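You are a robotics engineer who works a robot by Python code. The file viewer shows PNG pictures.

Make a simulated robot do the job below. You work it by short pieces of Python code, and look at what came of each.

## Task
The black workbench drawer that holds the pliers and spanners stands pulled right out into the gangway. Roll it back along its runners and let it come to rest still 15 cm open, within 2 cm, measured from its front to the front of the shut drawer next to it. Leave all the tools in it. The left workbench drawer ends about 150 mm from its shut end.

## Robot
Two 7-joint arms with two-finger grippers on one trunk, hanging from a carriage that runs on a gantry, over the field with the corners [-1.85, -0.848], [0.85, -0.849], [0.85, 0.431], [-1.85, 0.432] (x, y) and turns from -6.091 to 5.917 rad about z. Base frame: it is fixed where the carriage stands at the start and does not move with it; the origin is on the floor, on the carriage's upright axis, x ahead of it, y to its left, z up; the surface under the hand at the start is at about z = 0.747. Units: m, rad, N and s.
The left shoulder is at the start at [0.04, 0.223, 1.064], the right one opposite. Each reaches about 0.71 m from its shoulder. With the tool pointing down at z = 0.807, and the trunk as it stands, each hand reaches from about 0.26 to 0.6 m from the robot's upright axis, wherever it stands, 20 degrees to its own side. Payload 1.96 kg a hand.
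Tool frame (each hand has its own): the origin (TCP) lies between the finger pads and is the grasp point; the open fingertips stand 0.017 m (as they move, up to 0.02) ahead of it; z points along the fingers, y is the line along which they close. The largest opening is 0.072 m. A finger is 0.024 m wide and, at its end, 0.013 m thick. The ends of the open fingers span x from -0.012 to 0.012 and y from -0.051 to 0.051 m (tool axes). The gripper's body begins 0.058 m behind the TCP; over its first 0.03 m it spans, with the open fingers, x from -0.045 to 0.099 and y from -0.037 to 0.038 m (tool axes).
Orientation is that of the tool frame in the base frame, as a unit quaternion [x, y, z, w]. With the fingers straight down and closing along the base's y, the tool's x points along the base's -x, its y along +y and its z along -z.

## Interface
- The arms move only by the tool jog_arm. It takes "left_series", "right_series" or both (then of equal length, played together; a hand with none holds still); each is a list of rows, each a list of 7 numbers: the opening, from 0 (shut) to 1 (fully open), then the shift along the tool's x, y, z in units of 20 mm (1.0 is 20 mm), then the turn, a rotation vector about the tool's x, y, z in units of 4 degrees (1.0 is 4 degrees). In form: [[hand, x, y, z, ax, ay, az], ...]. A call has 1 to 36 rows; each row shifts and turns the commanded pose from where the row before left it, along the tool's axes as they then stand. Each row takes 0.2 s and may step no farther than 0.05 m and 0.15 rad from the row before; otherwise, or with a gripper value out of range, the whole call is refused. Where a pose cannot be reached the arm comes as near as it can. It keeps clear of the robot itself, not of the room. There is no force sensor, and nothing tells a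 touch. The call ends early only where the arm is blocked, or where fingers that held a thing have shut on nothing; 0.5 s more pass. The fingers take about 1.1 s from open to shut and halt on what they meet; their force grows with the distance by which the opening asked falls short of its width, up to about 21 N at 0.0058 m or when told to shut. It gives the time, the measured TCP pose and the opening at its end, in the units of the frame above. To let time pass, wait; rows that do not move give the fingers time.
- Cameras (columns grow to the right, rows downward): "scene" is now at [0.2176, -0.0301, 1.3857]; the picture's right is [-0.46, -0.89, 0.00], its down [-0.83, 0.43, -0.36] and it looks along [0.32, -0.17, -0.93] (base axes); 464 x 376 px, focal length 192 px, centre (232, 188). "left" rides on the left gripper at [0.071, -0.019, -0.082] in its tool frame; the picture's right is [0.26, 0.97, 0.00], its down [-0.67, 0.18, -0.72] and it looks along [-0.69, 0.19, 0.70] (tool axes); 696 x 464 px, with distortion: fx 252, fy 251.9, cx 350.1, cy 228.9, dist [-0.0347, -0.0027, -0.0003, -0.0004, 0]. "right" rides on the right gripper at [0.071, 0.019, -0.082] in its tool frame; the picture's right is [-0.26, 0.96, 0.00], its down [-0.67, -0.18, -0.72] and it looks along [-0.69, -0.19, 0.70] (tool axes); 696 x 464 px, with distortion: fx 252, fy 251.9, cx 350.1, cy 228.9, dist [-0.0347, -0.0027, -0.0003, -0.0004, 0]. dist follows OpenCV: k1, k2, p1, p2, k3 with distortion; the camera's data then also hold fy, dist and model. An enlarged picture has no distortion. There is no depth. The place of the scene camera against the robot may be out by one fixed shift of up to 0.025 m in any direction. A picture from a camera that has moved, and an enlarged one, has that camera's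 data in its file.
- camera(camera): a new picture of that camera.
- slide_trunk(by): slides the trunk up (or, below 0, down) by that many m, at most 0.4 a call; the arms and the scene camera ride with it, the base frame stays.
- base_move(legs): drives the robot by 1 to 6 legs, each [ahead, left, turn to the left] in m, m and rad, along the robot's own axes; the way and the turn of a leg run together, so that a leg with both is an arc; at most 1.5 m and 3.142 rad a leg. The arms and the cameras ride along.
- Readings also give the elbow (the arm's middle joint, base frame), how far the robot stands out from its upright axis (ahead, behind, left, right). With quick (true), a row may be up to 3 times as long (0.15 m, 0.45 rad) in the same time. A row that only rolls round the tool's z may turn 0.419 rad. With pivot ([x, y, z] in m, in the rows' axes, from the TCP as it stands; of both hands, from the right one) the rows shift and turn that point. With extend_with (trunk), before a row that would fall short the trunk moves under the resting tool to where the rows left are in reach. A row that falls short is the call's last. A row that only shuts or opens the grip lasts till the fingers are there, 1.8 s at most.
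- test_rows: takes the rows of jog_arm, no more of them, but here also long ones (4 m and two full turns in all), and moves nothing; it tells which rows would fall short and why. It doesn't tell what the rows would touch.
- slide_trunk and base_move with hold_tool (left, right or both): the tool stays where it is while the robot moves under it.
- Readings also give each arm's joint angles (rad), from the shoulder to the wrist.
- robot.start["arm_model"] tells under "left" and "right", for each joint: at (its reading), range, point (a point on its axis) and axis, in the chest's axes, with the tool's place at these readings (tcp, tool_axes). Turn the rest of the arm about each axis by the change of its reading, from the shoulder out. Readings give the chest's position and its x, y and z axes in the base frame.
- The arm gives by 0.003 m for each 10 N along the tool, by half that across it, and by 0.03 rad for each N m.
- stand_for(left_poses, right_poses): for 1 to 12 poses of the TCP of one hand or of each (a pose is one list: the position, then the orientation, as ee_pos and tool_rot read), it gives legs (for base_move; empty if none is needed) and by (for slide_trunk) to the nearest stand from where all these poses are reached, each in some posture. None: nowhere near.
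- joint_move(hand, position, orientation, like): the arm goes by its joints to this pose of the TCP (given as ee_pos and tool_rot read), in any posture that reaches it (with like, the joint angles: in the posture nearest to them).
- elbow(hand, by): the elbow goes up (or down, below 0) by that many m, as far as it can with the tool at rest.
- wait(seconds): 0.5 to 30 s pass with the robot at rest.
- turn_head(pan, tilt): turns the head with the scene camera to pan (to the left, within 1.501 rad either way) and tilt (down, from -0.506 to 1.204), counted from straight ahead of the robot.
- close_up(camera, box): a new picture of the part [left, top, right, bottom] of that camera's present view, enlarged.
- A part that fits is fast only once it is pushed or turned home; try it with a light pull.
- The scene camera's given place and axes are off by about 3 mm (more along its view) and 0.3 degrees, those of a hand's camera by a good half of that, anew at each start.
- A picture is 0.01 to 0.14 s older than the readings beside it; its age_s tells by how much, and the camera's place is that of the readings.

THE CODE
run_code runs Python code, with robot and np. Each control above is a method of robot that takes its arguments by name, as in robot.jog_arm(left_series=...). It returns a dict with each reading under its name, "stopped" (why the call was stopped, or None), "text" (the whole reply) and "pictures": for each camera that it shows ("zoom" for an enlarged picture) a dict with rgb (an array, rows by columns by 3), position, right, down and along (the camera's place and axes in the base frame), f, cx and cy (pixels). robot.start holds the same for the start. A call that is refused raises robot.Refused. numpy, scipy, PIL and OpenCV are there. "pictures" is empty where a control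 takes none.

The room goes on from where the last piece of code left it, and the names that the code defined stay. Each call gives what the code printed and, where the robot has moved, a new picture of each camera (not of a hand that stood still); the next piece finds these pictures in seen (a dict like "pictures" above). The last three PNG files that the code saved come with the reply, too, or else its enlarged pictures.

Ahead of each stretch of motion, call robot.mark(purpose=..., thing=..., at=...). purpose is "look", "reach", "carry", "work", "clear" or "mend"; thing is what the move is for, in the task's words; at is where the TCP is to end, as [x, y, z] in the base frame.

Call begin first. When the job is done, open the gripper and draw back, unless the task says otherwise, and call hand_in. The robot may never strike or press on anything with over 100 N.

Request:
begin()

```text
The code runs in /workdir/runs/start0.
clock: 0.0
left_ee_pos: [0.312, -0.0083, 0.9421]
left_tool_rot: [0.0, 1.0, 0.0, 0.001]
left_grip_width: 0.0721
left_joint angles: [2.414, -0.03, 1.119, 1.82, 0.881, -0.703, 0.337]
left_elbow: [0.2216, 0.1897, 1.2491]
right_ee_pos: [0.3257, -0.3482, 0.9318]
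right_tool_rot: [0.0, 1.0, 0.0, 0.0]
right_grip_width: 0.0719
right_joint angles: [2.806, 0.134, -0.398, 2.094, -0.014, -0.686, -0.408]
right_elbow: [0.1493, -0.2683, 1.2952]
trunk travel left (down, up): [-0.387, 0.453]
robot x, y, heading: [0.0026, -0.0016, 0.005]
stands out: [0.373, 0.094, 0.282, 0.4]
chest position: [0.0002, 0.0008, 1.0647]
chest axes: [[1.0, 0.0, 0.0], [0.0, 1.0, 0.0], [0.0, 0.0, 1.0]]
head pan, tilt: [-0.482, 1.201]
at 0 s; pictures: scene, right, left
```

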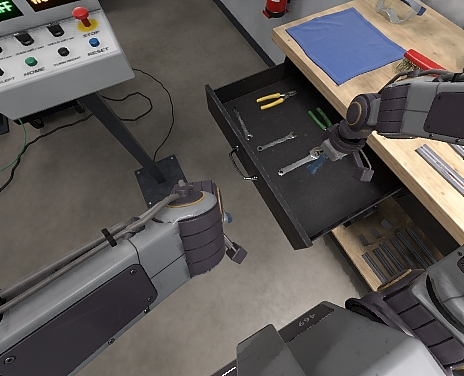

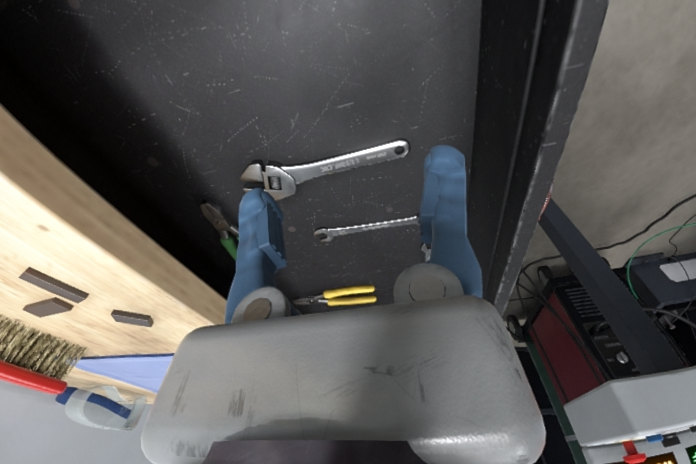

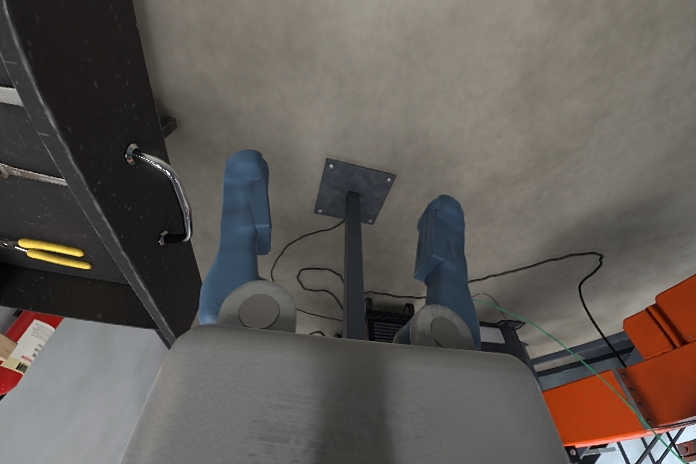

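```python
import json
from PIL import Image
print(robot.start.keys())
for k,p in robot.start['pictures'].items():
    print(k,{a:(b if a!='rgb' else b.shape) for a,b in p.items()})
print(robot.start['arm_model'])
r=robot.close_up(camera='scene',box=[180,0,464,260])
Image.fromarray(r['pictures']['zoom']['rgb']).save('a.png')
print({a:(b if a!='rgb' else b.shape) for a,b in r['pictures']['zoom'].items()})
r=robot.close_up(camera='scene',box=[280,160,464,340])
Image.fromarray(r['pictures']['zoom']['rgb']).save('b.png')
r=robot.close_up(camera='scene',box=[0,0,464,376])
Image.fromarray(r['pictures']['zoom']['rgb']).save('c.png')
```

```text
dict_keys(['stopped', 'text', 'clock', 'left_ee_pos', 'left_tool_rot', 'left_grip_width', 'left_joint angles', 'left_elbow', 'right_ee_pos', 'right_tool_rot', 'right_grip_width', 'right_joint angles', 'right_elbow', 'trunk travel left (down, up)', 'robot x, y, heading', 'stands out', 'chest position', 'chest axes', 'head pan, tilt', 'pictures', 'arm_model'])
scene {'position': array([ 0.2176, -0.0301,  1.3857]), 'right': array([-0.463 , -0.8863,  0.    ]), 'down': array([-0.8261,  0.4316, -0.3624]), 'along': array([ 0.3212, -0.1678, -0.932 ]), 'f': 191.6, 'cx': 232.0, 'cy': 188.0, 'age_s': 0.056, 'rgb': (376, 464, 3)}
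right {'position': array([ 0.2555, -0.3289,  1.0118]), 'right': array([ 2.645e-01,  9.644e-01, -2.000e-04]), 'down': array([ 0.674 , -0.1847,  0.7153]), 'along': array([ 0.6897, -0.1893, -0.6988]), 'f': 252.0, 'cx': 350.1, 'cy': 228.9, 'fy': 251.9, 'dist': array([-0.0347, -0.0027, -0.0003, -0.0004,  0.    ]), 'model': 'radial', 'age_s': 0.024, 'rgb': (464, 696, 3)}
left {'position': array([ 0.2409, -0.0261,  1.0241]), 'right': array([-0.2618,  0.9651,  0.0017]), 'down': array([0.6741, 0.1816, 0.716 ]), 'along': array([ 0.6907,  0.1886, -0.6981]), 'f': 252.0, 'cx': 350.1, 'cy': 228.9, 'fy': 251.9, 'dist': array([-0.0347, -0.0027, -0.0003, -0.0004,  0.    ]), 'model': 'radial', 'age_s': 0.038, 'rgb': (464, 696, 3)}
{'left': {'at': [2.41362, -0.03037, 1.11945, 1.82055, 0.88139, -0.70267, 0.33615], 'range': [[-1.15192, 2.96706], [-0.40143, 2.56563], [-2.56563, 2.56563], [0.03491, 2.51327], [-1.46608, 1.46608], [-2.00713, 2.00713], [-3.00197, 3.00197]], 'point': [[0.04, 0.1579, 0.0], [0.04, 0.2227, 0.0], [0.092, 0.2203, 0.0584], [0.2218, 0.1898, 0.1858], [0.2691, 0.0066, 0.1048], [0.3114, -0.0082, 0.0518], [0.3114, -0.0082, -0.0032]], 'axis': [[0.0, -1.0, 0.0], [-0.7465, 0.0, 0.6654], [-0.6651, 0.0303, -0.7462], [0.6805, 0.436, -0.5888], [0.7204, -0.2517, 0.6462], [-0.3299, -0.944, 0.0], [0.0, 0.0, 1.0]], 'slides': [False, False, False, False, False, False, False], 'tcp': [0.3114, -0.0082, -0.1212], 'tool_axes': [[-1.0, 0.0001, 0.0], [0.0001, 1.0, 0.0], [0.0, 0.0, -1.0]]}, 'right': {'at': [2.80562, 0.13404, -0.39776, 2.09509, -0.01449, -0.68574, -0.40893], 'range': [[-1.15192, 2.96706], [-0.40143, 2.56563], [-2.56563, 2.56563], [0.03491, 2.51327], [-1.46608, 1.46608], [-2.00713, 2.00713], [-3.00197, 3.00197]], 'point': [[0.04, -0.1579, 0.0], [0.04, -0.2227, 0.0], [0.0655, -0.2331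, 0.0732], [0.1488, -0.2682, 0.234], [0.2859, -0.3308, 0.0938], [0.3262, -0.3483, 0.0401], [0.3262, -0.3483, -0.0149]], 'axis': [[0.0, -1.0, 0.0], [0.9441, 0.0, -0.3296], [0.3267, -0.1336, 0.9357], [0.4063, 0.9137, -0.0114], [-0.71, 0.3079, -0.6333], [-0.3979, -0.9174, 0.0001], [0.0001, -0.0002, -1.0]], 'slides': [False, False, False, False, False, False, False], 'tcp': [0.3262, -0.3484, -0.1329], 'tool_axes': [[-1.0, 0.0004, -0.0001], [0.0004, 1.0, -0.0002], [0.0001, -0.0002, -1.0]]}}
{'position': array([ 0.2176, -0.0301,  1.3857]), 'right': array([-0.463 , -0.8863,  0.    ]), 'down': array([-0.8261,  0.4316, -0.3624]), 'along': array([ 0.3212, -0.1678, -0.932 ]), 'f': 277.1, 'cx': 128.5, 'cy': 271.9, 'age_s': 0.056, 'rgb': (376, 464, 3)}
at 0 s; pictures: a.png, b.png, c.png
```

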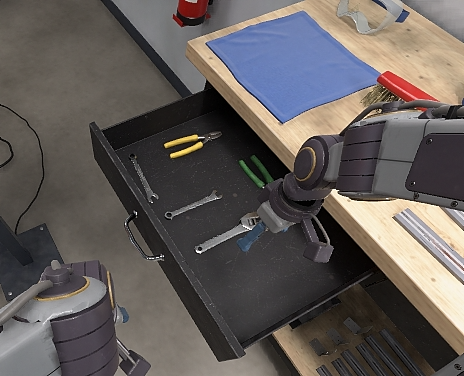

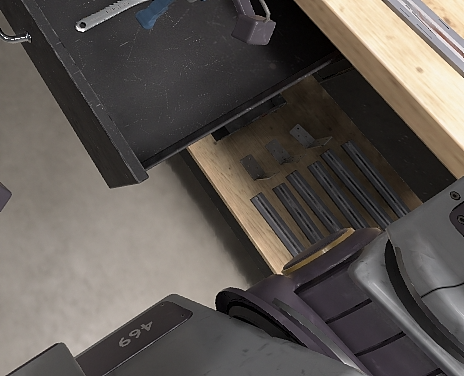

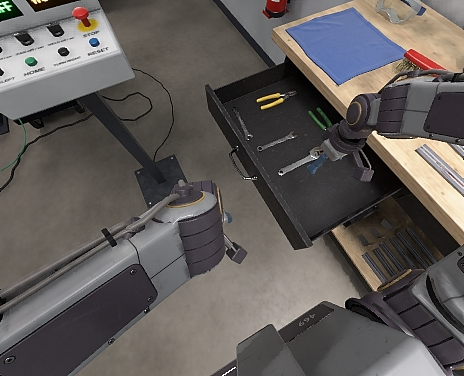

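```python
import cv2
def zoom(cam,box,name=None,scale=2):
    r=robot.close_up(camera=cam,box=box)
    p=r['pictures']['zoom']
    if name:
        im=Image.fromarray(p['rgb'])
        im=im.resize((im.width*scale,im.height*scale),Image.LANCZOS)
        im.save(name)
    return p
def bright(p,name,g=0.6,scale=2):
    a=(255*(p['rgb']/255.)**g).astype(np.uint8)
    im=Image.fromarray(a); im=im.resize((int(im.width*scale),int(im.height*scale)),Image.LANCZOS); im.save(name)
def ray(p,u,v):
    fy=p.get('fy',p['f'])
    if 'dist' in p and p['dist'] is not None and np.any(p['dist']):
        K=np.array([[p['f'],0,p['cx']],[0,fy,p['cy']],[0,0,1]])
        x,y=cv2.undistortPoints(np.array([[[u,v]]],float),K,np.array(p['dist']))[0,0]
    else:
        x,y=(u-p['cx'])/p['f'],(v-p['cy'])/fy
    d=np.array(p['along'])+x*np.array(p['right'])+y*np.array(p['down'])
    return np.array(p['position']),d/np.linalg.norm(d)
def tri(*rays):
    A=np.zeros((3,3));b=np.zeros(3)
    for o,d in rays:
        M=np.eye(3)-np.outer(d,d);A+=M;b+=M@o
    X=np.linalg.solve(A,b)
    return X,[float(np.linalg.norm(np.cross(X-o,d))) for o,d in rays]
def onplane(p,u,v,ax,val):
    o,d=ray(p,u,v);return o+d*(val-o[ax])/d[ax]
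def proj(p,X):
    d=np.array(X)-p['position'];x,y,z=d@p['right'],d@p['down'],d@p['along']
    x/=z;y/=z
    if 'dist' in p and p['dist'] is not None:
        k1,k2,p1,p2,k3=p['dist'];r2=x*x+y*y;s=1+k1*r2+k2*r2*r2
        x,y=x*s+2*p1*x*y+p2*(r2+2*x*x),y*s+p1*(r2+2*y*y)+2*p2*x*y
    return np.array([p['cx']+p['f']*x,p['cy']+p.get('fy',p['f'])*y])
S0=robot.start['pictures']
zs1=zoom('scene',[195,70,305,190]); bright(zs1,'a.png')
zs2=zoom('scene',[260,170,380,270]); bright(zs2,'b.png')
zl1=zoom('left',[0,100,300,360]); bright(zl1,'c.png',scale=1.5)
for z in (zs1,zs2,zl1): print({a:(b if a!='rgb' else b.shape) for a,b in z.items()})
```

```text
{'position': array([ 0.2176, -0.0301,  1.3857]), 'right': array([-0.463 , -0.8863,  0.    ]), 'down': array([-0.8261,  0.4316, -0.3624]), 'along': array([ 0.3212, -0.1678, -0.932 ]), 'f': 600.4, 'cx': 175.6, 'cy': 369.7, 'age_s': 0.056, 'rgb': (376, 464, 3)}
{'position': array([ 0.2176, -0.0301,  1.3857]), 'right': array([-0.463 , -0.8863,  0.    ]), 'down': array([-0.8261,  0.4316, -0.3624]), 'along': array([ 0.3212, -0.1678, -0.932 ]), 'f': 720.5, 'cx': -98.9, 'cy': 67.7, 'age_s': 0.056, 'rgb': (376, 464, 3)}
{'position': array([ 0.2409, -0.0261,  1.0241]), 'right': array([-0.2618,  0.9651,  0.0017]), 'down': array([0.6741, 0.1816, 0.716 ]), 'along': array([ 0.6907,  0.1886, -0.6981]), 'f': 392.7, 'cx': 696.5, 'cy': 227.2, 'age_s': 0.038, 'rgb': (460, 696, 3)}
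at 0 s; pictures: a.png, b.png, c.png
```

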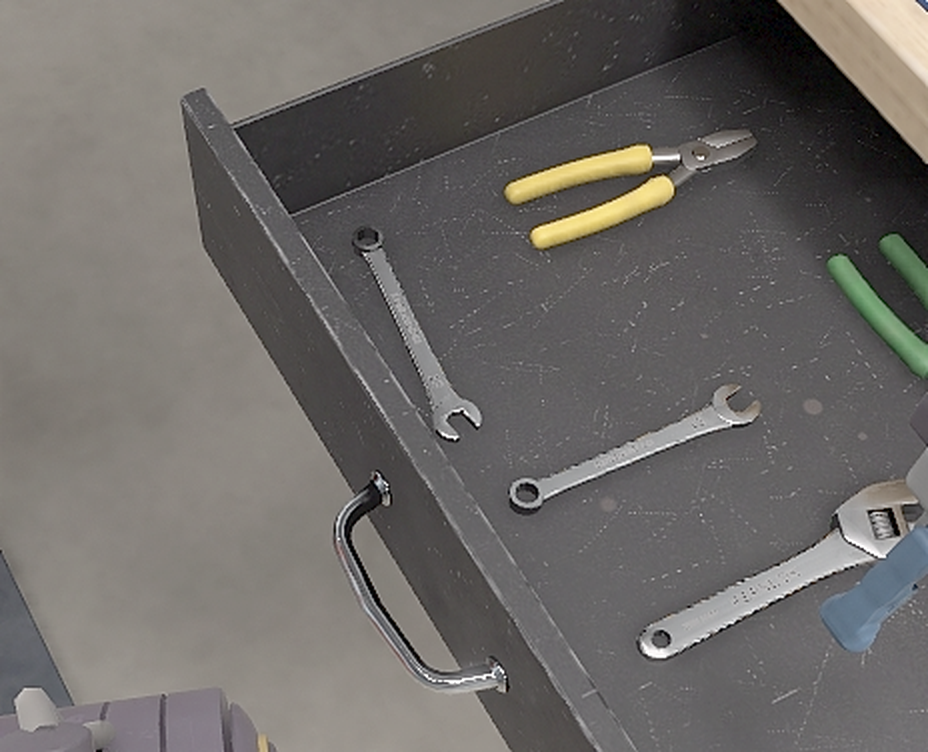

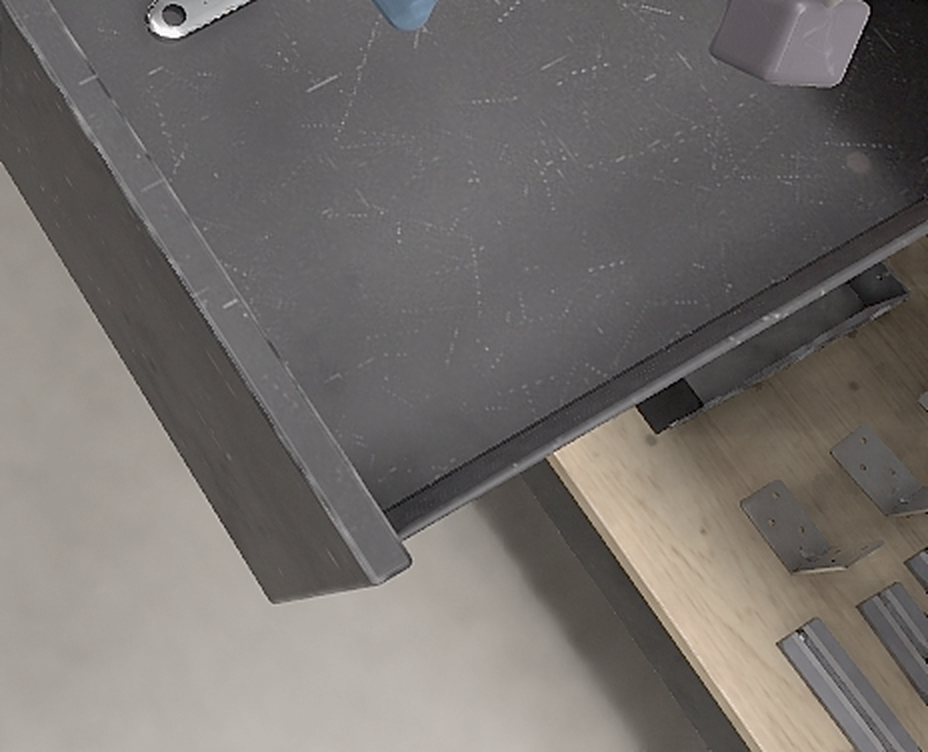

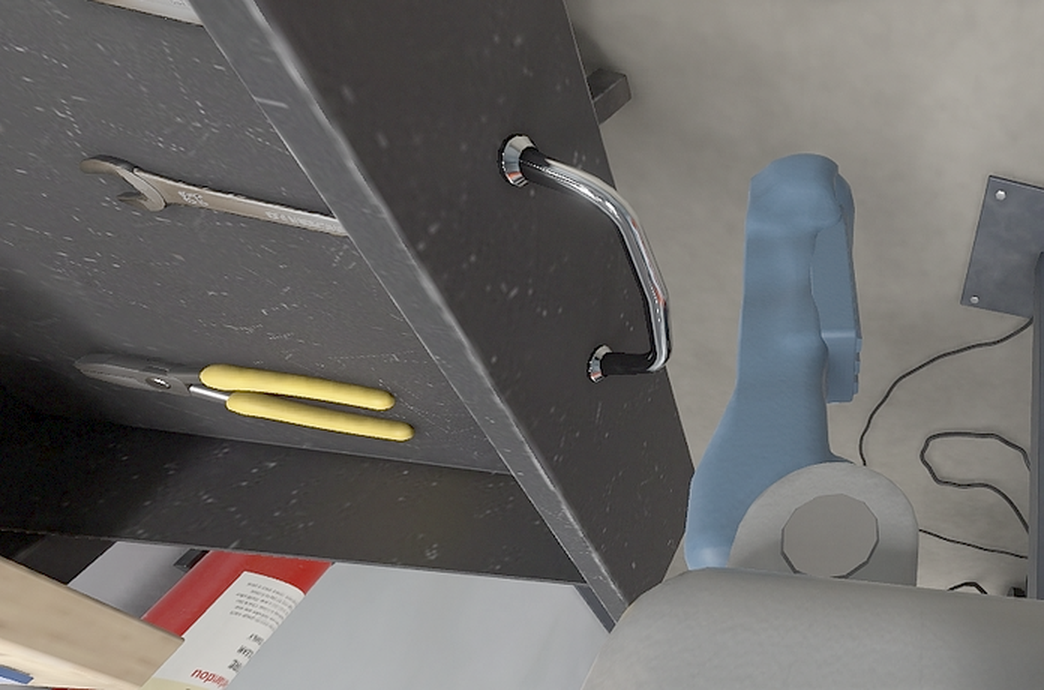

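```python
zr1=zoom('right',[200,120,470,320]); bright(zr1,'a.png',scale=1.5)
zr2=zoom('right',[400,0,696,330]); bright(zr2,'b.png',scale=1.5)
zr3=zoom('right',[0,0,300,400]); bright(zr3,'c.png',scale=1.5)
for z in (zr1,zr2,zr3): print({a:(b if a!='rgb' else b.shape) for a,b in z.items()})
```

```text
{'position': array([ 0.2555, -0.3289,  1.0118]), 'right': array([ 2.645e-01,  9.644e-01, -2.000e-04]), 'down': array([ 0.674 , -0.1847,  0.7153]), 'along': array([ 0.6897, -0.1893, -0.6988]), 'f': 568.0, 'cx': 383.1, 'cy': 250.4, 'age_s': 0.024, 'rgb': (460, 696, 3)}
{'position': array([ 0.2555, -0.3289,  1.0118]), 'right': array([ 2.645e-01,  9.644e-01, -2.000e-04]), 'down': array([ 0.674 , -0.1847,  0.7153]), 'along': array([ 0.6897, -0.1893, -0.6988]), 'f': 292.3, 'cx': 161.7, 'cy': 327.7, 'age_s': 0.024, 'rgb': (460, 696, 3)}
{'position': array([ 0.2555, -0.3289,  1.0118]), 'right': array([ 2.645e-01,  9.644e-01, -2.000e-04]), 'down': array([ 0.674 , -0.1847,  0.7153]), 'along': array([ 0.6897, -0.1893, -0.6988]), 'f': 240.3, 'cx': 439.1, 'cy': 269.8, 'age_s': 0.024, 'rgb': (460, 696, 3)}
at 0 s; pictures: a.png, b.png, c.png
```

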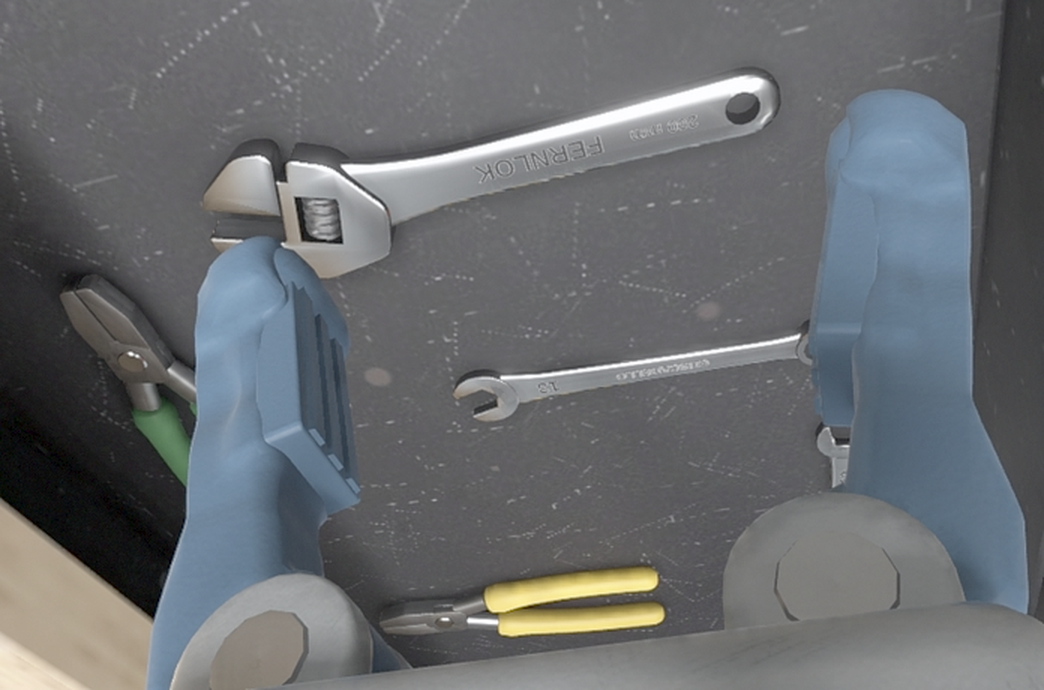

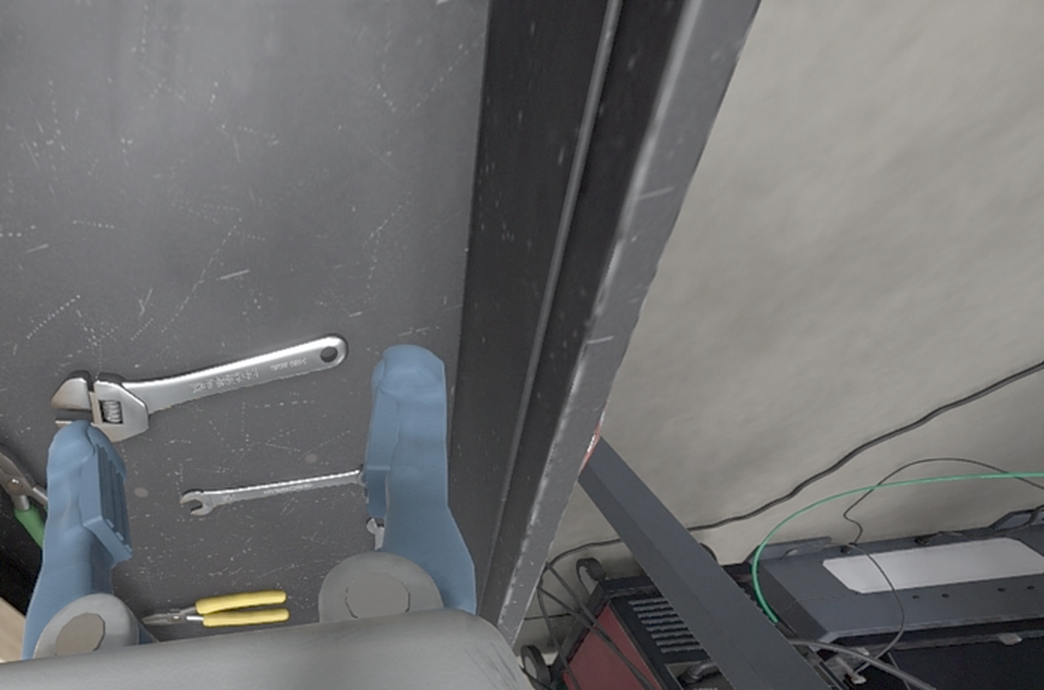

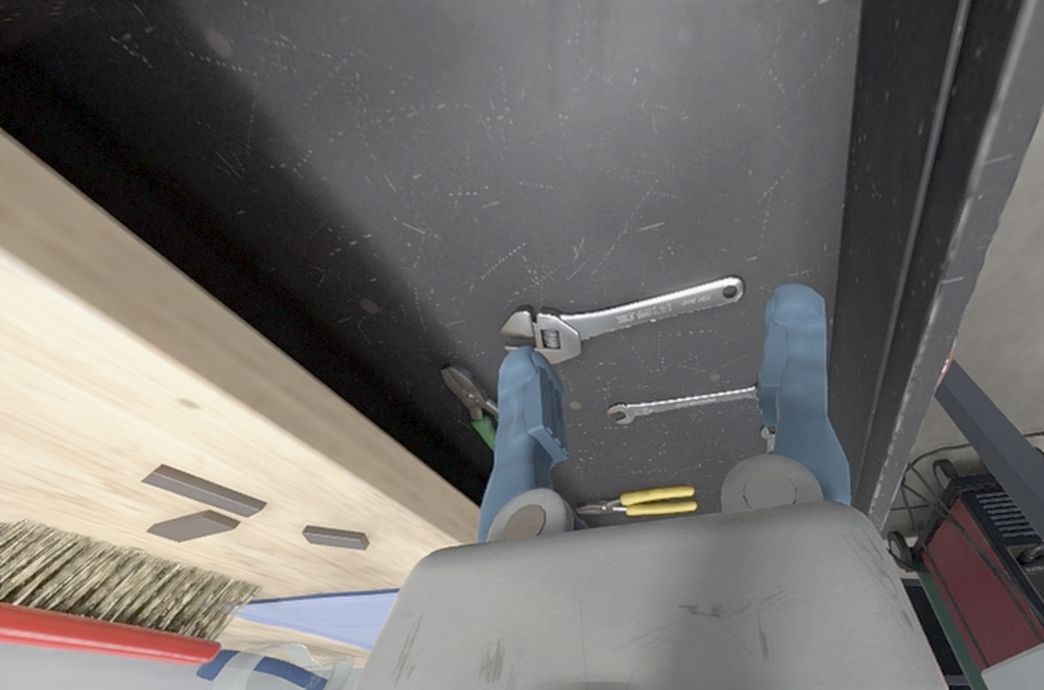

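```python
np.set_printoptions(precision=4,suppress=True)
def R_(p,u,v,s): return ray(p,u/s,v/s)
pts={
 'yel_near':dict(s=(533,239),l=(394,401),r=(658,579)),
 'yel_far':dict(s=(506,194),l=(412,433),r=(664,614)),
 'yel_pivot':dict(s=(701,155),l=(158,382),r=(444,621)),
 'sp13':dict(s=(730,404),l=(140,190),r=(497,398)),
}
P={}
for k,v in pts.items():
    X,e=tri(R_(zl1,*v['l'],1.5),R_(zr1,*v['r'],1.5))
    o,d=R_(zs1,*v['s'],2)
    off=(X-o)-((X-o)@d)*d
    print(k,X,e,'scene off',off)
    P[k]=X
print('wrench hole', tri(R_(zs1,660,639,2),R_(zr1,742,107,1.5)))
print('spot1', tri(R_(zs1,608,504,2),R_(zr1,707,311,1.5)))
print('spot2', tri(R_(zs1,812,407,2),R_(zr1,377,377,1.5)))
print('foot near',tri(R_(zs1,499,676,2),R_(zl1,515,160,1.5)))
print('foot far',tri(R_(zs1,382,488,2),R_(zl1,598,364,1.5)))
print('scratch',tri(R_(zs1,590,694,2),R_(zl1,272,103,1.5),R_(zr2,600,340,1.5)))
print('scratch',tri(R_(zl1,272,103,1.5),R_(zr2,600,340,1.5)))
```

```text
yel_near [ 0.694  -0.3982  0.7505] [0.0024424272065789393, 0.0024424272065792494] scene off [ 0.0002  0.0173 -0.0105]
yel_far [ 0.7343 -0.4026  0.7516] [0.002904894394005365, 0.0029048943940056127] scene off [-0.0007  0.016  -0.0105]
yel_pivot [ 0.697  -0.5324  0.7579] [0.0035221544686423545, 0.003522154468642488] scene off [ 0.0004  0.0155 -0.0127]
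sp13 [ 0.5218 -0.438   0.7506] [0.0026663391788984644, 0.0026663391788985624] scene off [-0.0001  0.0179 -0.0123]
wrench hole (array([ 0.3942, -0.3165,  0.7802]), [0.005847279562857873, 0.005847279562857899])
spot1 (array([ 0.4879, -0.3421,  0.7643]), [0.008157347613857863, 0.008157347613857972])
spot2 (array([ 0.4923, -0.4901,  0.7592]), [0.01046512313423721, 0.010465123134237172])
foot near (array([ 0.4259, -0.2241,  0.7817]), [0.006272592592906163, 0.0062725925929063425])
foot far (array([ 0.5569, -0.2194,  0.7898]), [0.007167948493587874, 0.007167948493587897])
scratch (array([ 0.3663, -0.2264,  0.86  ]), [0.009358363715543171, 0.007355275050898593, 0.00455653739051673])
scratch (array([ 0.3678, -0.2198,  0.8566]), [0.0016566907966047966, 0.0016566907966048914])
at 0 s; pictures: none, as the robot has not moved
```

```python
zs3=zoom('scene',[370,160,464,270]); bright(zs3,'a.png',g=0.45)
zs4=zoom('scene',[250,10,340,90]); bright(zs4,'b.png',g=0.45)
zl2=zoom('left',[0,250,140,400]); bright(zl2,'c.png',g=0.45,scale=1.5)
```

```text
at 0 s; pictures: a.png, b.png, c.png
```

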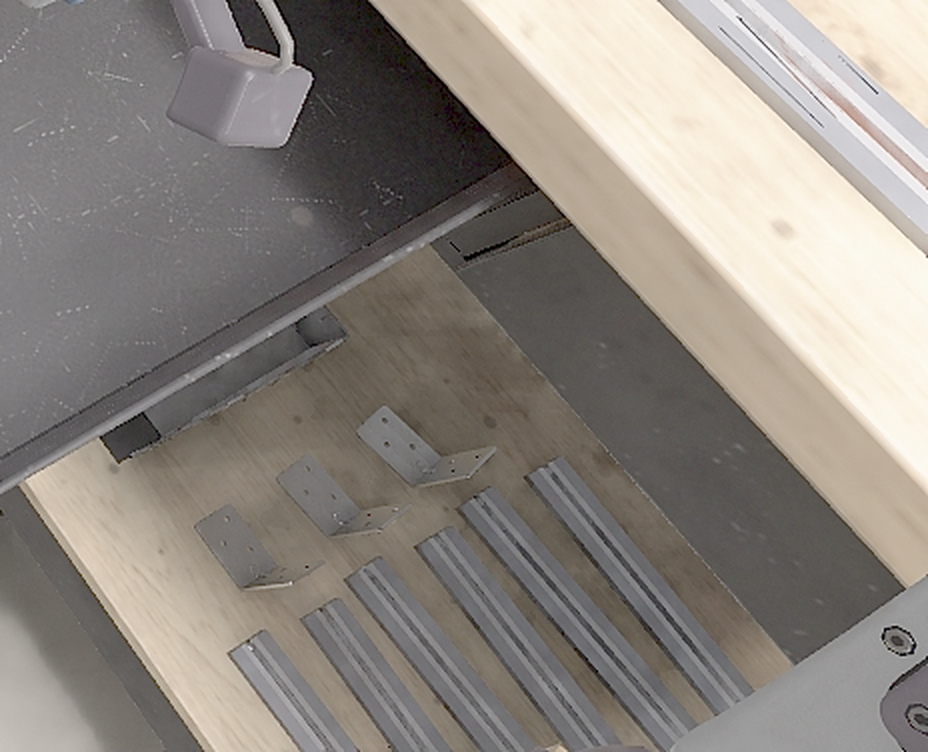

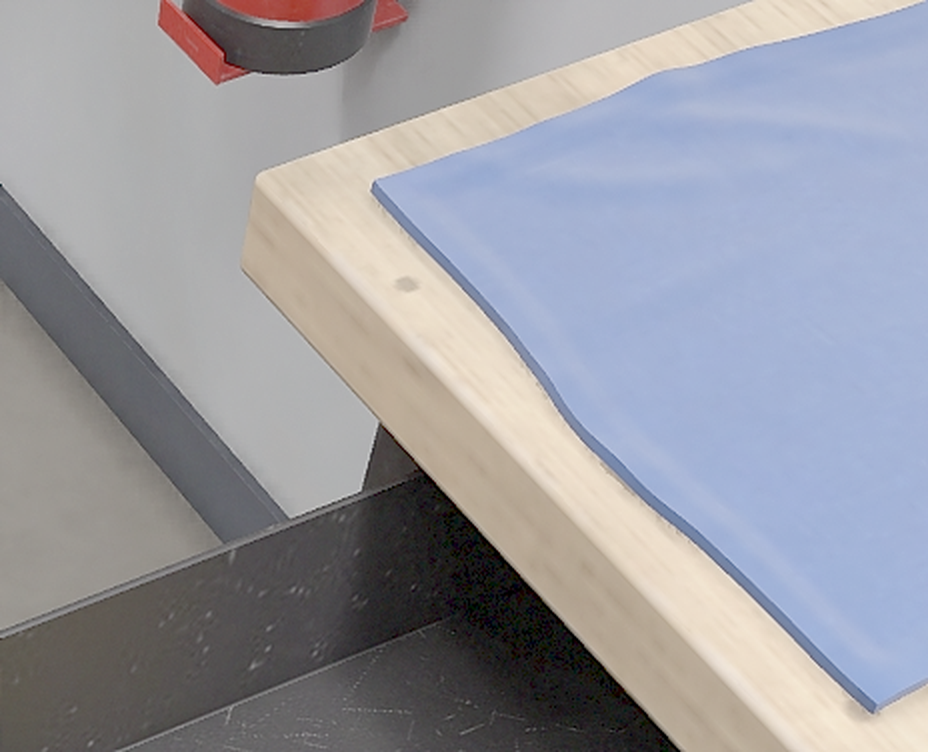

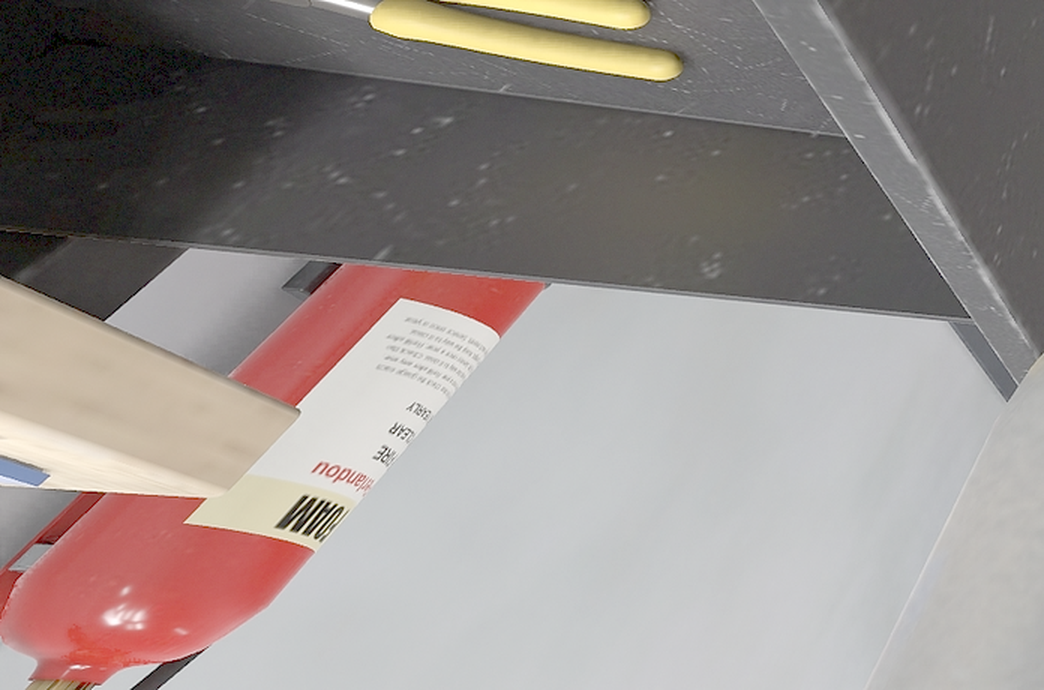

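```python
from scipy.optimize import least_squares
from scipy.spatial.transform import Rotation as Rot
obs={
 'yel_near':[('s',zs1,533,239,2),('l',zl1,394,401,1.5),('r',zr1,658,579,1.5)],
 'yel_far':[('s',zs1,506,194,2),('l',zl1,412,433,1.5),('r',zr1,664,614,1.5)],
 'yel_pivot':[('s',zs1,701,155,2),('l',zl1,158,382,1.5),('r',zr1,444,621,1.5)],
 'sp13':[('s',zs1,730,404,2),('l',zl1,140,190,1.5),('r',zr1,497,398,1.5)],
 'hole':[('s',zs1,660,639,2),('r',zr1,742,107,1.5)],
 'spot1':[('s',zs1,608,504,2),('r',zr1,707,311,1.5)],
 'spot2':[('s',zs1,812,407,2),('r',zr1,377,377,1.5)],
 'spot3':[('s',zs2,858,163,2),('r',zr3,218,42,1.5)],
 'footn':[('s',zs1,499,676,2),('l',zl1,515,160,1.5)],
 'footf':[('s',zs1,382,488,2),('l',zl1,598,364,1.5)],
 'scr':[('s',zs1,590,694,2),('l',zl1,272,103,1.5),('r',zr2,600,340,1.5)],
 'scr2':[('s',zs2,151,187,2),('r',zr2,655,193,1.5)],
 'bench_top':[('s',zs4,259,174,2),('l',zl2,222,496,1.5)],
 'bench_bot':[('s',zs4,242,268,2),('l',zl2,300,411,1.5)],
}
names=list(obs)
ci={'s':0,'l':1,'r':2}
def cray(c,p,u,v,s,x):
    o,d=R_(p,u,v,s); q=x[6*ci[c]:6*ci[c]+6]
    return o+q[:3],Rot.from_rotvec(q[3:]).apply(d)
def res(x):
    out=[]
    for i,n in enumerate(names):
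        X=x[18+3*i:21+3*i]
        for ob in obs[n]:
            o,d=cray(*ob,x); w=X-o; w/=np.linalg.norm(w)
            out+=list(np.cross(w,d)/0.0015)
    out+=list(x[0:3]/0.015)+list(x[3:6]/0.004)
    for j in (6,12): out+=list(x[j:j+3]/0.002)+list(x[j+3:j+6]/0.003)
    return np.array(out)
x0=np.concatenate([np.zeros(18)]+[tri(*[R_(*ob[1:]) for ob in obs[n]])[0] for n in names])
sol=least_squares(res,x0);X_=sol.x
print(sol.cost,X_[:18].reshape(3,6))
for i,n in enumerate(names): print(n,X_[18+3*i:21+3*i])
def cplane(c,p,u,v,s,ax,val):
    o,d=cray(c,p,u,v,s,X_);return o+d*(val-o[ax])/d[ax]
zt=X_[18+3*names.index('scr')+2]
print('top front far',cplane('s',zs1,182,99,2,2,zt),'back',cplane('s',zs1,204,89,2,2,zt))
print('top front near',cplane('s',zs2,376,585,2,2,zt),'back',cplane('s',zs2,412,565,2,2,zt))
yf=cplane('s',zs2,376,585,2,2,zt)[1]
b1=cplane('s',zs2,273,603,2,1,yf);print('bottom near',b1, cplane('s',zs2,273,603,2,0,cplane('s',zs2,376,585,2,2,zt)[0]))
b2=cplane('s',zs1,203,245,2,1,cplane('s',zs1,182,99,2,2,zt)[1]);print('bottom far',b2, cplane('s',zs1,203,245,2,0,cplane('s',zs1,182,99,2,2,zt)[0]))
for uv in [(457,270),(790,660)]: print('shut',cplane('s',zs3,*uv,2,2,b1[2]))
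zb=X_[18+3*names.index('bench_top')+2]
for uv in [(466,0),(928,500)]: print('bench',cplane('s',zs3,*uv,2,2,zb))
```

```text
5.043310786322649 [[ 0.0049  0.0124 -0.0146  0.0027  0.0007 -0.0015]
 [-0.0005  0.0001 -0.0016  0.0014  0.0012 -0.0009]
 [ 0.0004 -0.0003  0.0019 -0.0015 -0.0016  0.0015]]
yel_near [ 0.6941 -0.3984  0.7504]
yel_far [ 0.7348 -0.4026  0.7512]
yel_pivot [ 0.6982 -0.5331  0.757 ]
sp13 [ 0.5239 -0.4398  0.7485]
hole [ 0.4074 -0.3128  0.7502]
spot1 [ 0.5014 -0.3385  0.7426]
spot2 [ 0.5026 -0.4908  0.7415]
spot3 [ 0.199  -0.5484  0.7516]
footn [ 0.4145 -0.2041  0.799 ]
footf [ 0.5436 -0.2038  0.7993]
scr [ 0.368  -0.2191  0.8559]
scr2 [ 0.32   -0.2167  0.8552]
bench_top [ 0.8999 -0.5528  0.8988]
bench_bot [ 0.8994 -0.5528  0.8632]
top front far [ 0.7976 -0.2074  0.8559] back [ 0.7988 -0.222   0.8559]
top front near [ 0.1623 -0.2064  0.8559] back [ 0.1619 -0.2212  0.8559]
bottom near [ 0.1628 -0.2064  0.7406] [ 0.1623 -0.2082  0.7347]
bottom far [ 0.8012 -0.2074  0.7388] [ 0.7976 -0.2062  0.7428]
shut [ 0.1404 -0.607   0.7406]
shut [-0.0669 -0.6041  0.7406]
bench [ 0.2453 -0.5475  0.8988]
bench [ 0.0204 -0.5436  0.8988]
at 0 s; pictures: none, as the robot has not moved
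```

```python
zs5=zoom('scene',[215,135,275,190]); bright(zs5,'a.png',g=0.6)
zl3=zoom('left',[100,130,220,260]); bright(zl3,'b.png',g=0.6,scale=1.5)
zs6=zoom('scene',[295,85,405,195]); bright(zs6,'c.png',g=0.6)
```

```text
at 0 s; pictures: a.png, b.png, c.png
```

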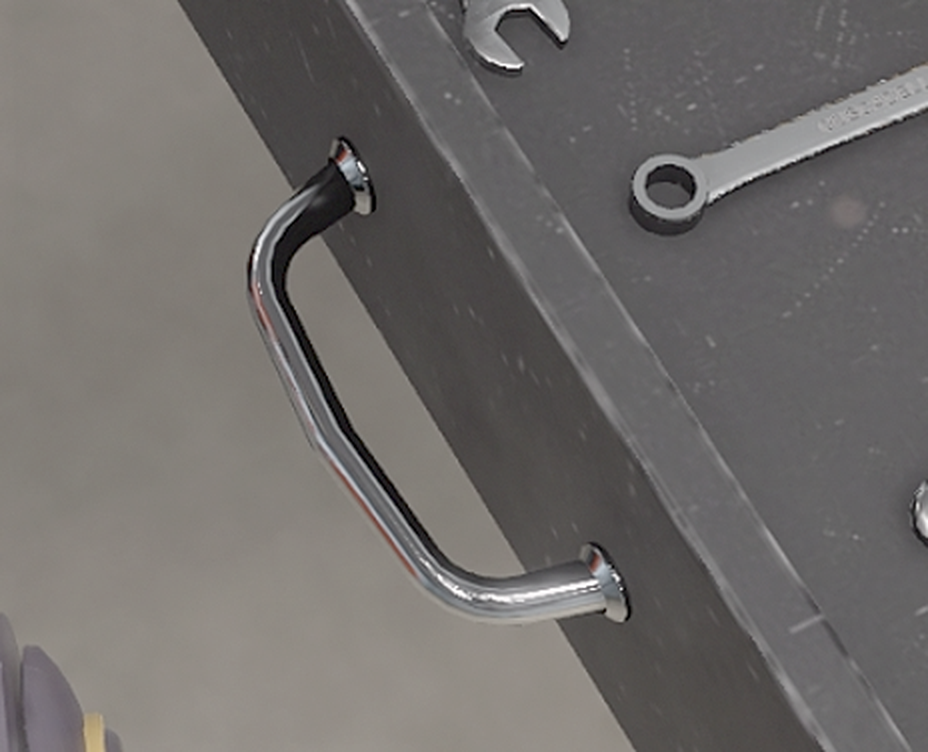

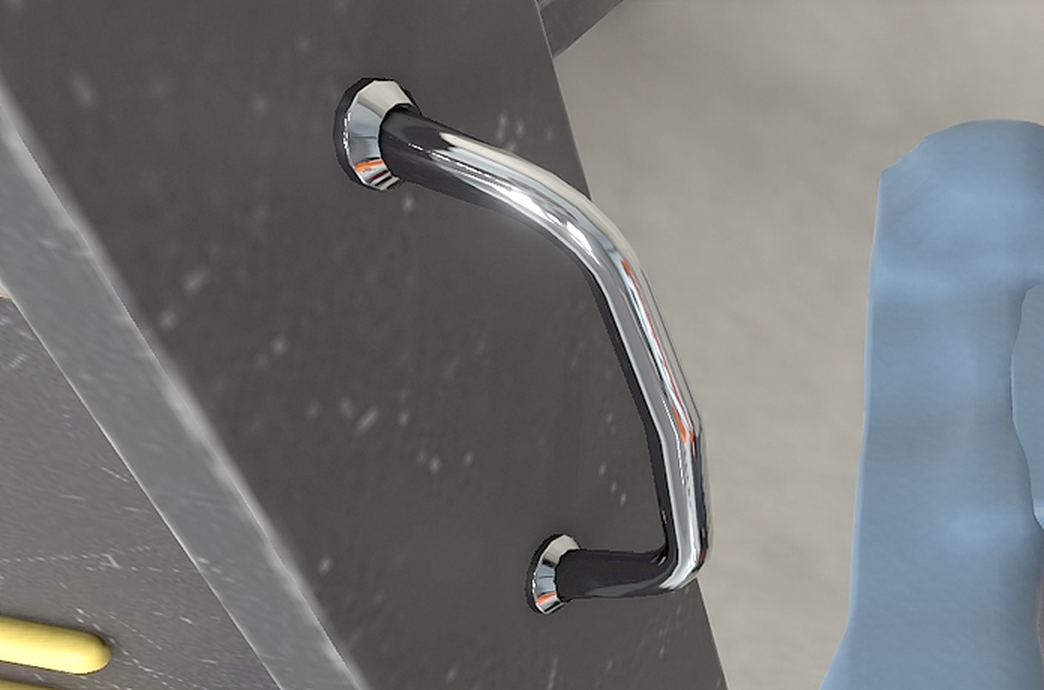

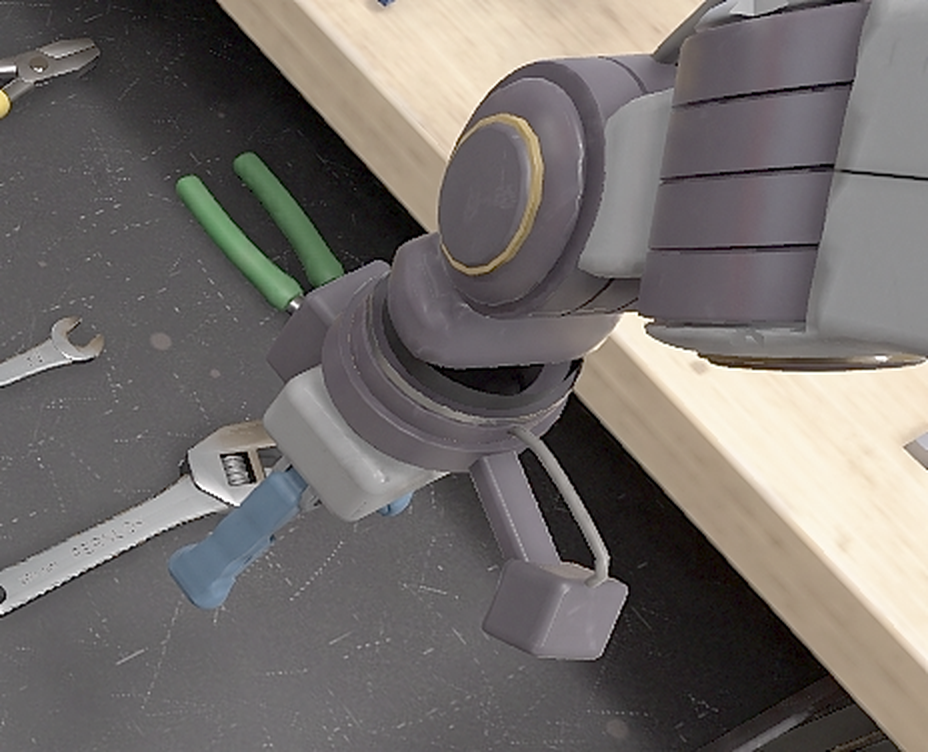

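```python
def ctri(*o): return tri(*[cray(*q,X_) for q in o])
print('footn',ctri(('s',zs5,608,582,2),('l',zl3,372,132,1.5)))
print('footf',ctri(('s',zs5,355,175,2),('l',zl3,551,573,1.5)))
print('mid',ctri(('s',zs5,334,440,2),('l',zl3,676,432,1.5)))
for uv in [(312,450),(356,430),(268,290),(435,575)]: print(cplane('s',zs5,*uv,2,2,0.798))
for uv in [(646,440),(704,424)]: print(cplane('l',zl3,*uv,1.5,2,0.798))

def toolR(a):
    a=np.radians(a)
    z=np.array([0,-np.sin(a),-np.cos(a)]);x=np.array([-1.,0,0]);y=np.cross(z,x)
    return Rot.from_matrix(np.c_[x,y,z])
def rows_from(p0,R0,poses):
    rows=[];p=np.array(p0,float);R=R0
    for g,q,Rq in poses:
        d=R.inv().apply(np.array(q)-p)/0.02
        w=(R.inv()*Rq).as_rotvec()/np.radians(4)
        rows.append([float(g)]+[float(v) for v in d]+[float(v) for v in w]);p=np.array(q,float);R=Rq
    return rows
st=robot.start
p0=np.array(st['right_ee_pos']);R0=Rot.from_quat(st['right_tool_rot'])
H=np.array([0.479,-0.163,0.798])
for a in (15,25,35):
    Rg=toolR(a);z=Rg.apply([0,0,1])
    rows=rows_from(p0,R0,[(0.45,H-0.11*z,Rg),(0.45,H,Rg),(0,H+[0,-0.125,0],Rg),(0,H+[0,-0.25,0],Rg),(0.45,H+[0,-0.25,0]-0.12*z,Rg)])
    print(a,robot.test_rows(right_series=rows)['text'])
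```

```text
footn (array([ 0.4161, -0.2055,  0.7967]), [0.00029990325687403774, 0.00029990325687389267])
footf (array([ 0.5445, -0.2048,  0.7979]), [0.00027351014910083777, 0.0002735101491009015])
mid (array([ 0.4794, -0.1629,  0.8007]), [0.0011851391204204392, 0.001185139120420463])
[ 0.4801 -0.1586  0.798 ]
[ 0.4799 -0.1707  0.798 ]
[ 0.5248 -0.1698  0.798 ]
[ 0.4368 -0.1691  0.798 ]
[ 0.4874 -0.1708  0.798 ]
[ 0.4785 -0.1568  0.798 ]
15 every row is in reach
25 right hand would fall short: row 1, 2 (row 1: the arm would meet the other arm; short by 0.017 m and 0.035 rad; another posture of the arm reaches the last pose; with extend_with the robot looks for a place from which the rows are in reach)
35 right hand would fall short: row 1, 2 (row 1: the arm would meet the robot's body; short by 0.073 m and 0.157 rad; another posture of the arm reaches the last pose; with extend_with the robot looks for a place from which the rows are in reach)
at 0 s; pictures: scene
```

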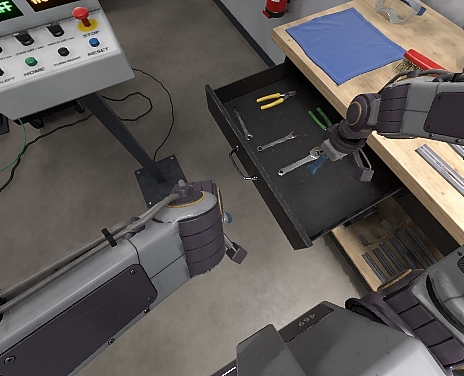

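```python
from scipy.spatial.transform import Slerp
H=np.array([0.480,-0.164,0.798]);Rg=toolR(15);zg=Rg.apply([0,0,1])
def ss(t): return t*t*(3-2*t)
B=[p0,np.array([0.42,-0.21,0.945]),H-0.16*zg,H-0.05*zg]
def bez(B,t): return (1-t)**3*B[0]+3*t*(1-t)**2*B[1]+3*t*t*(1-t)*B[2]+t**3*B[3]
sl=Slerp([0,1],Rot.concatenate([R0,Rg]))
N=15;poses=[]
for i in range(1,N+1):
    t=ss(i/N);u=min(1,t/0.85)
    poses.append((1-0.55*u,bez(B,t),sl(u)))
clear=1
for g,q,R in poses:
    w=g*0.036+0.015
    for sy in (-1,1):
        tip=q+R.apply([0,sy*w,0.02])
        dy=max(tip[1]+0.206,-0.235-tip[1],0);dz=max(tip[2]-0.856,0)
        clear=min(clear,np.hypot(dy,dz))
print('clearance',clear)
rows=rows_from(p0,R0,poses)
t=robot.test_rows(right_series=rows)['text'];print(t)
if 'every row is in reach' in t and clear>0.015:
    robot.mark(purpose='reach',thing='handle of the black workbench drawer',at=H.tolist())
    r=robot.jog_arm(right_series=rows);print(r['text'])
```

```text
clearance 0.019627685572856685
every row is in reach
clock: 3.6
left_ee_pos: [0.3121, -0.0083, 0.9421]
left_tool_rot: [0.0, 1.0, 0.0, 0.001]
left_grip_width: 0.0721
left_joint angles: [2.414, -0.03, 1.119, 1.82, 0.881, -0.703, 0.337]
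left_elbow: [0.2216, 0.1897, 1.2491]
right_ee_pos: [0.4811, -0.1517, 0.8453]
right_tool_rot: [-0.001, 0.992, -0.129, 0.001]
right_grip_width: 0.0339
right_joint angles: [2.145, -0.33, 0.037, 1.297, 0.166, -0.888, 0.166]
right_elbow: [0.2616, -0.1376, 1.1738]
right joints allow a turn about the tool's z of: [3.665, -3.316]
trunk travel left (down, up): [-0.387, 0.453]
robot x, y, heading: [0.0026, -0.0016, 0.005]
stands out: [0.526, 0.094, 0.282, 0.287]
chest position: [0.0002, 0.0008, 1.0647]
chest axes: [[1.0, 0.0, 0.0], [0.0, 1.0, 0.0], [0.0, 0.0, 1.0]]
head pan, tilt: [-0.482, 1.201]
at 4 s; pictures: scene, right
```

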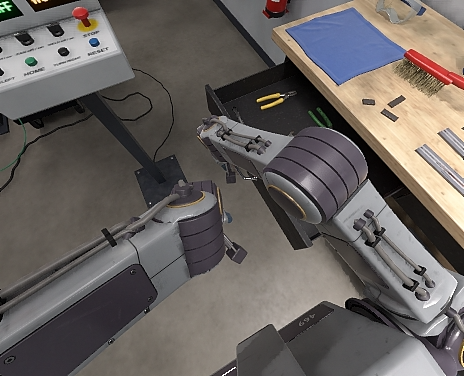

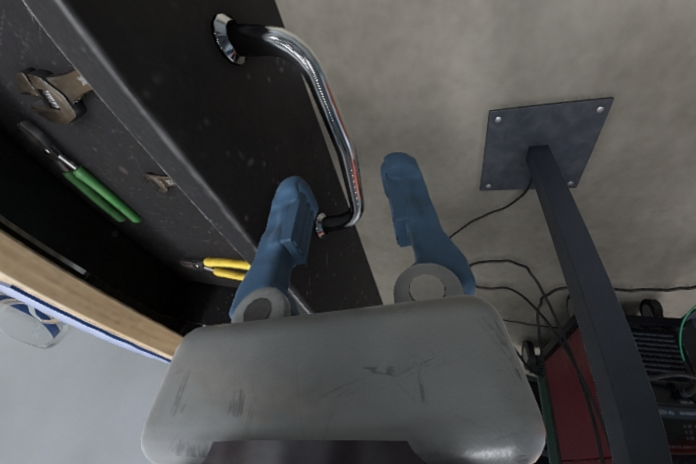

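```python
pr=seen['right']
for n,Xp in dict(H=H,fn=[0.4161,-0.2055,0.7967],ff=[0.5445,-0.2048,0.7979]).items(): print(n,proj(pr,Xp))
zr4=zoom('right',[180,0,480,260]); bright(zr4,'a.png',scale=1.5)
zl4=zoom('left',[0,100,300,360]); bright(zl4,'b.png',scale=1.5)
for n,Xp in dict(H=H,fn=[0.4161,-0.2055,0.7967],ff=[0.5445,-0.2048,0.7979]).items(): print(n,1.5*proj(zr4,Xp))
```

```text
H [350.3267 154.1648]
fn [232.3822  42.6513]
ff [323.6753 229.7327]
H [577.3453 420.6853]
fn [271.477 126.24 ]
ff [510.1521 611.7018]
at 4 s; pictures: a.png, b.png
```

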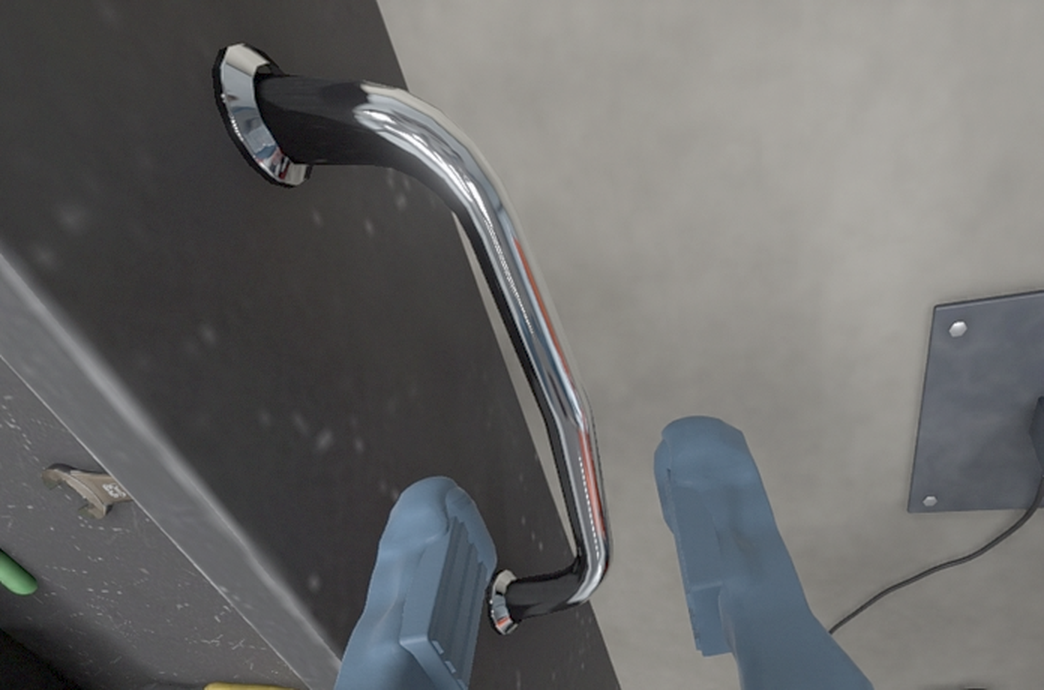

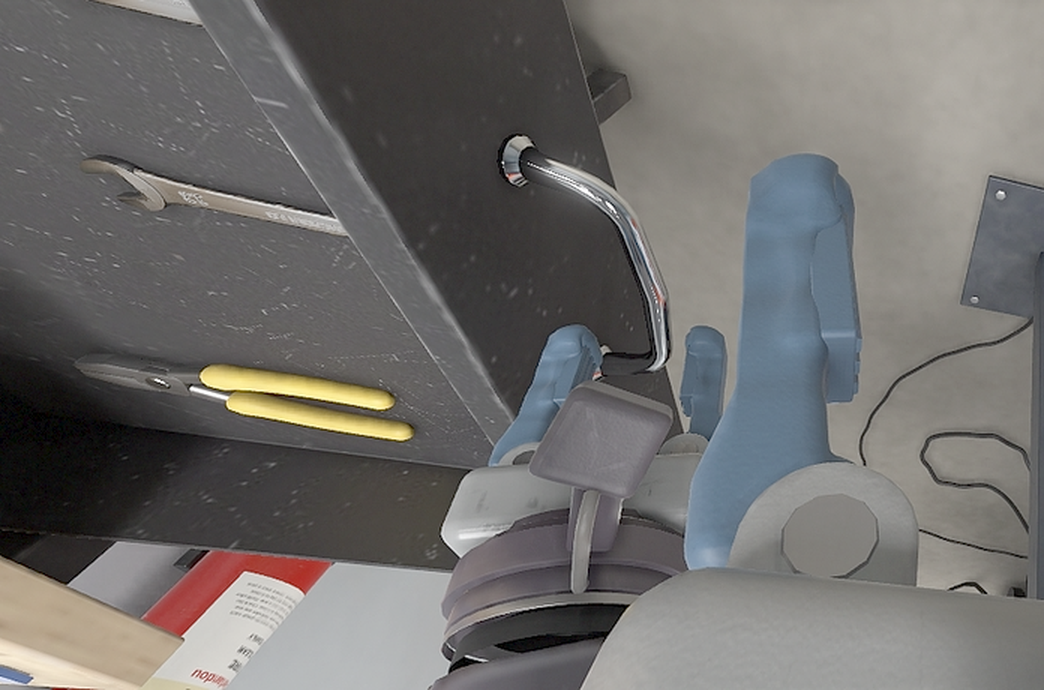

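```python
n=5;d=np.diff([ss(i/n) for i in range(n+1)])*0.049
rows=[[0.45,0,0,float(v/0.02),0,0,0] for v in d]+[[0.45,0,0,0,0,0,0],[0,0,0,0,0,0,0]]
r=robot.jog_arm(right_series=rows);print(r['text'])
zl5=zoom('left',[0,100,300,360]); bright(zl5,'b.png',scale=1.5)
```

```text
clock: 6.3
left_ee_pos: [0.3119, -0.0086, 0.942]
left_tool_rot: [0.0, 1.0, 0.0, 0.001]
left_grip_width: 0.0721
left_joint angles: [2.414, -0.03, 1.119, 1.82, 0.881, -0.703, 0.337]
left_elbow: [0.2216, 0.1897, 1.2491]
right_ee_pos: [0.4799, -0.1655, 0.7958]
right_tool_rot: [0.002, 0.991, -0.131, 0.0]
right_grip_width: 0.0024
right_joint angles: [2.012, -0.312, 0.002, 1.262, 0.173, -0.798, 0.164]
right_elbow: [0.2761, -0.1437, 1.1449]
right joints allow a turn about the tool's z of: [3.84, -3.316]
trunk travel left (down, up): [-0.387, 0.453]
robot x, y, heading: [0.0026, -0.0016, 0.005]
stands out: [0.526, 0.094, 0.282, 0.287]
chest position: [-0.0, 0.0006, 1.0647]
chest axes: [[1.0, -0.0001, -0.0001], [0.0001, 1.0, -0.0002], [0.0001, 0.0002, 1.0]]
head pan, tilt: [-0.482, 1.201]
at 6 s; pictures: scene, right, b.png
```

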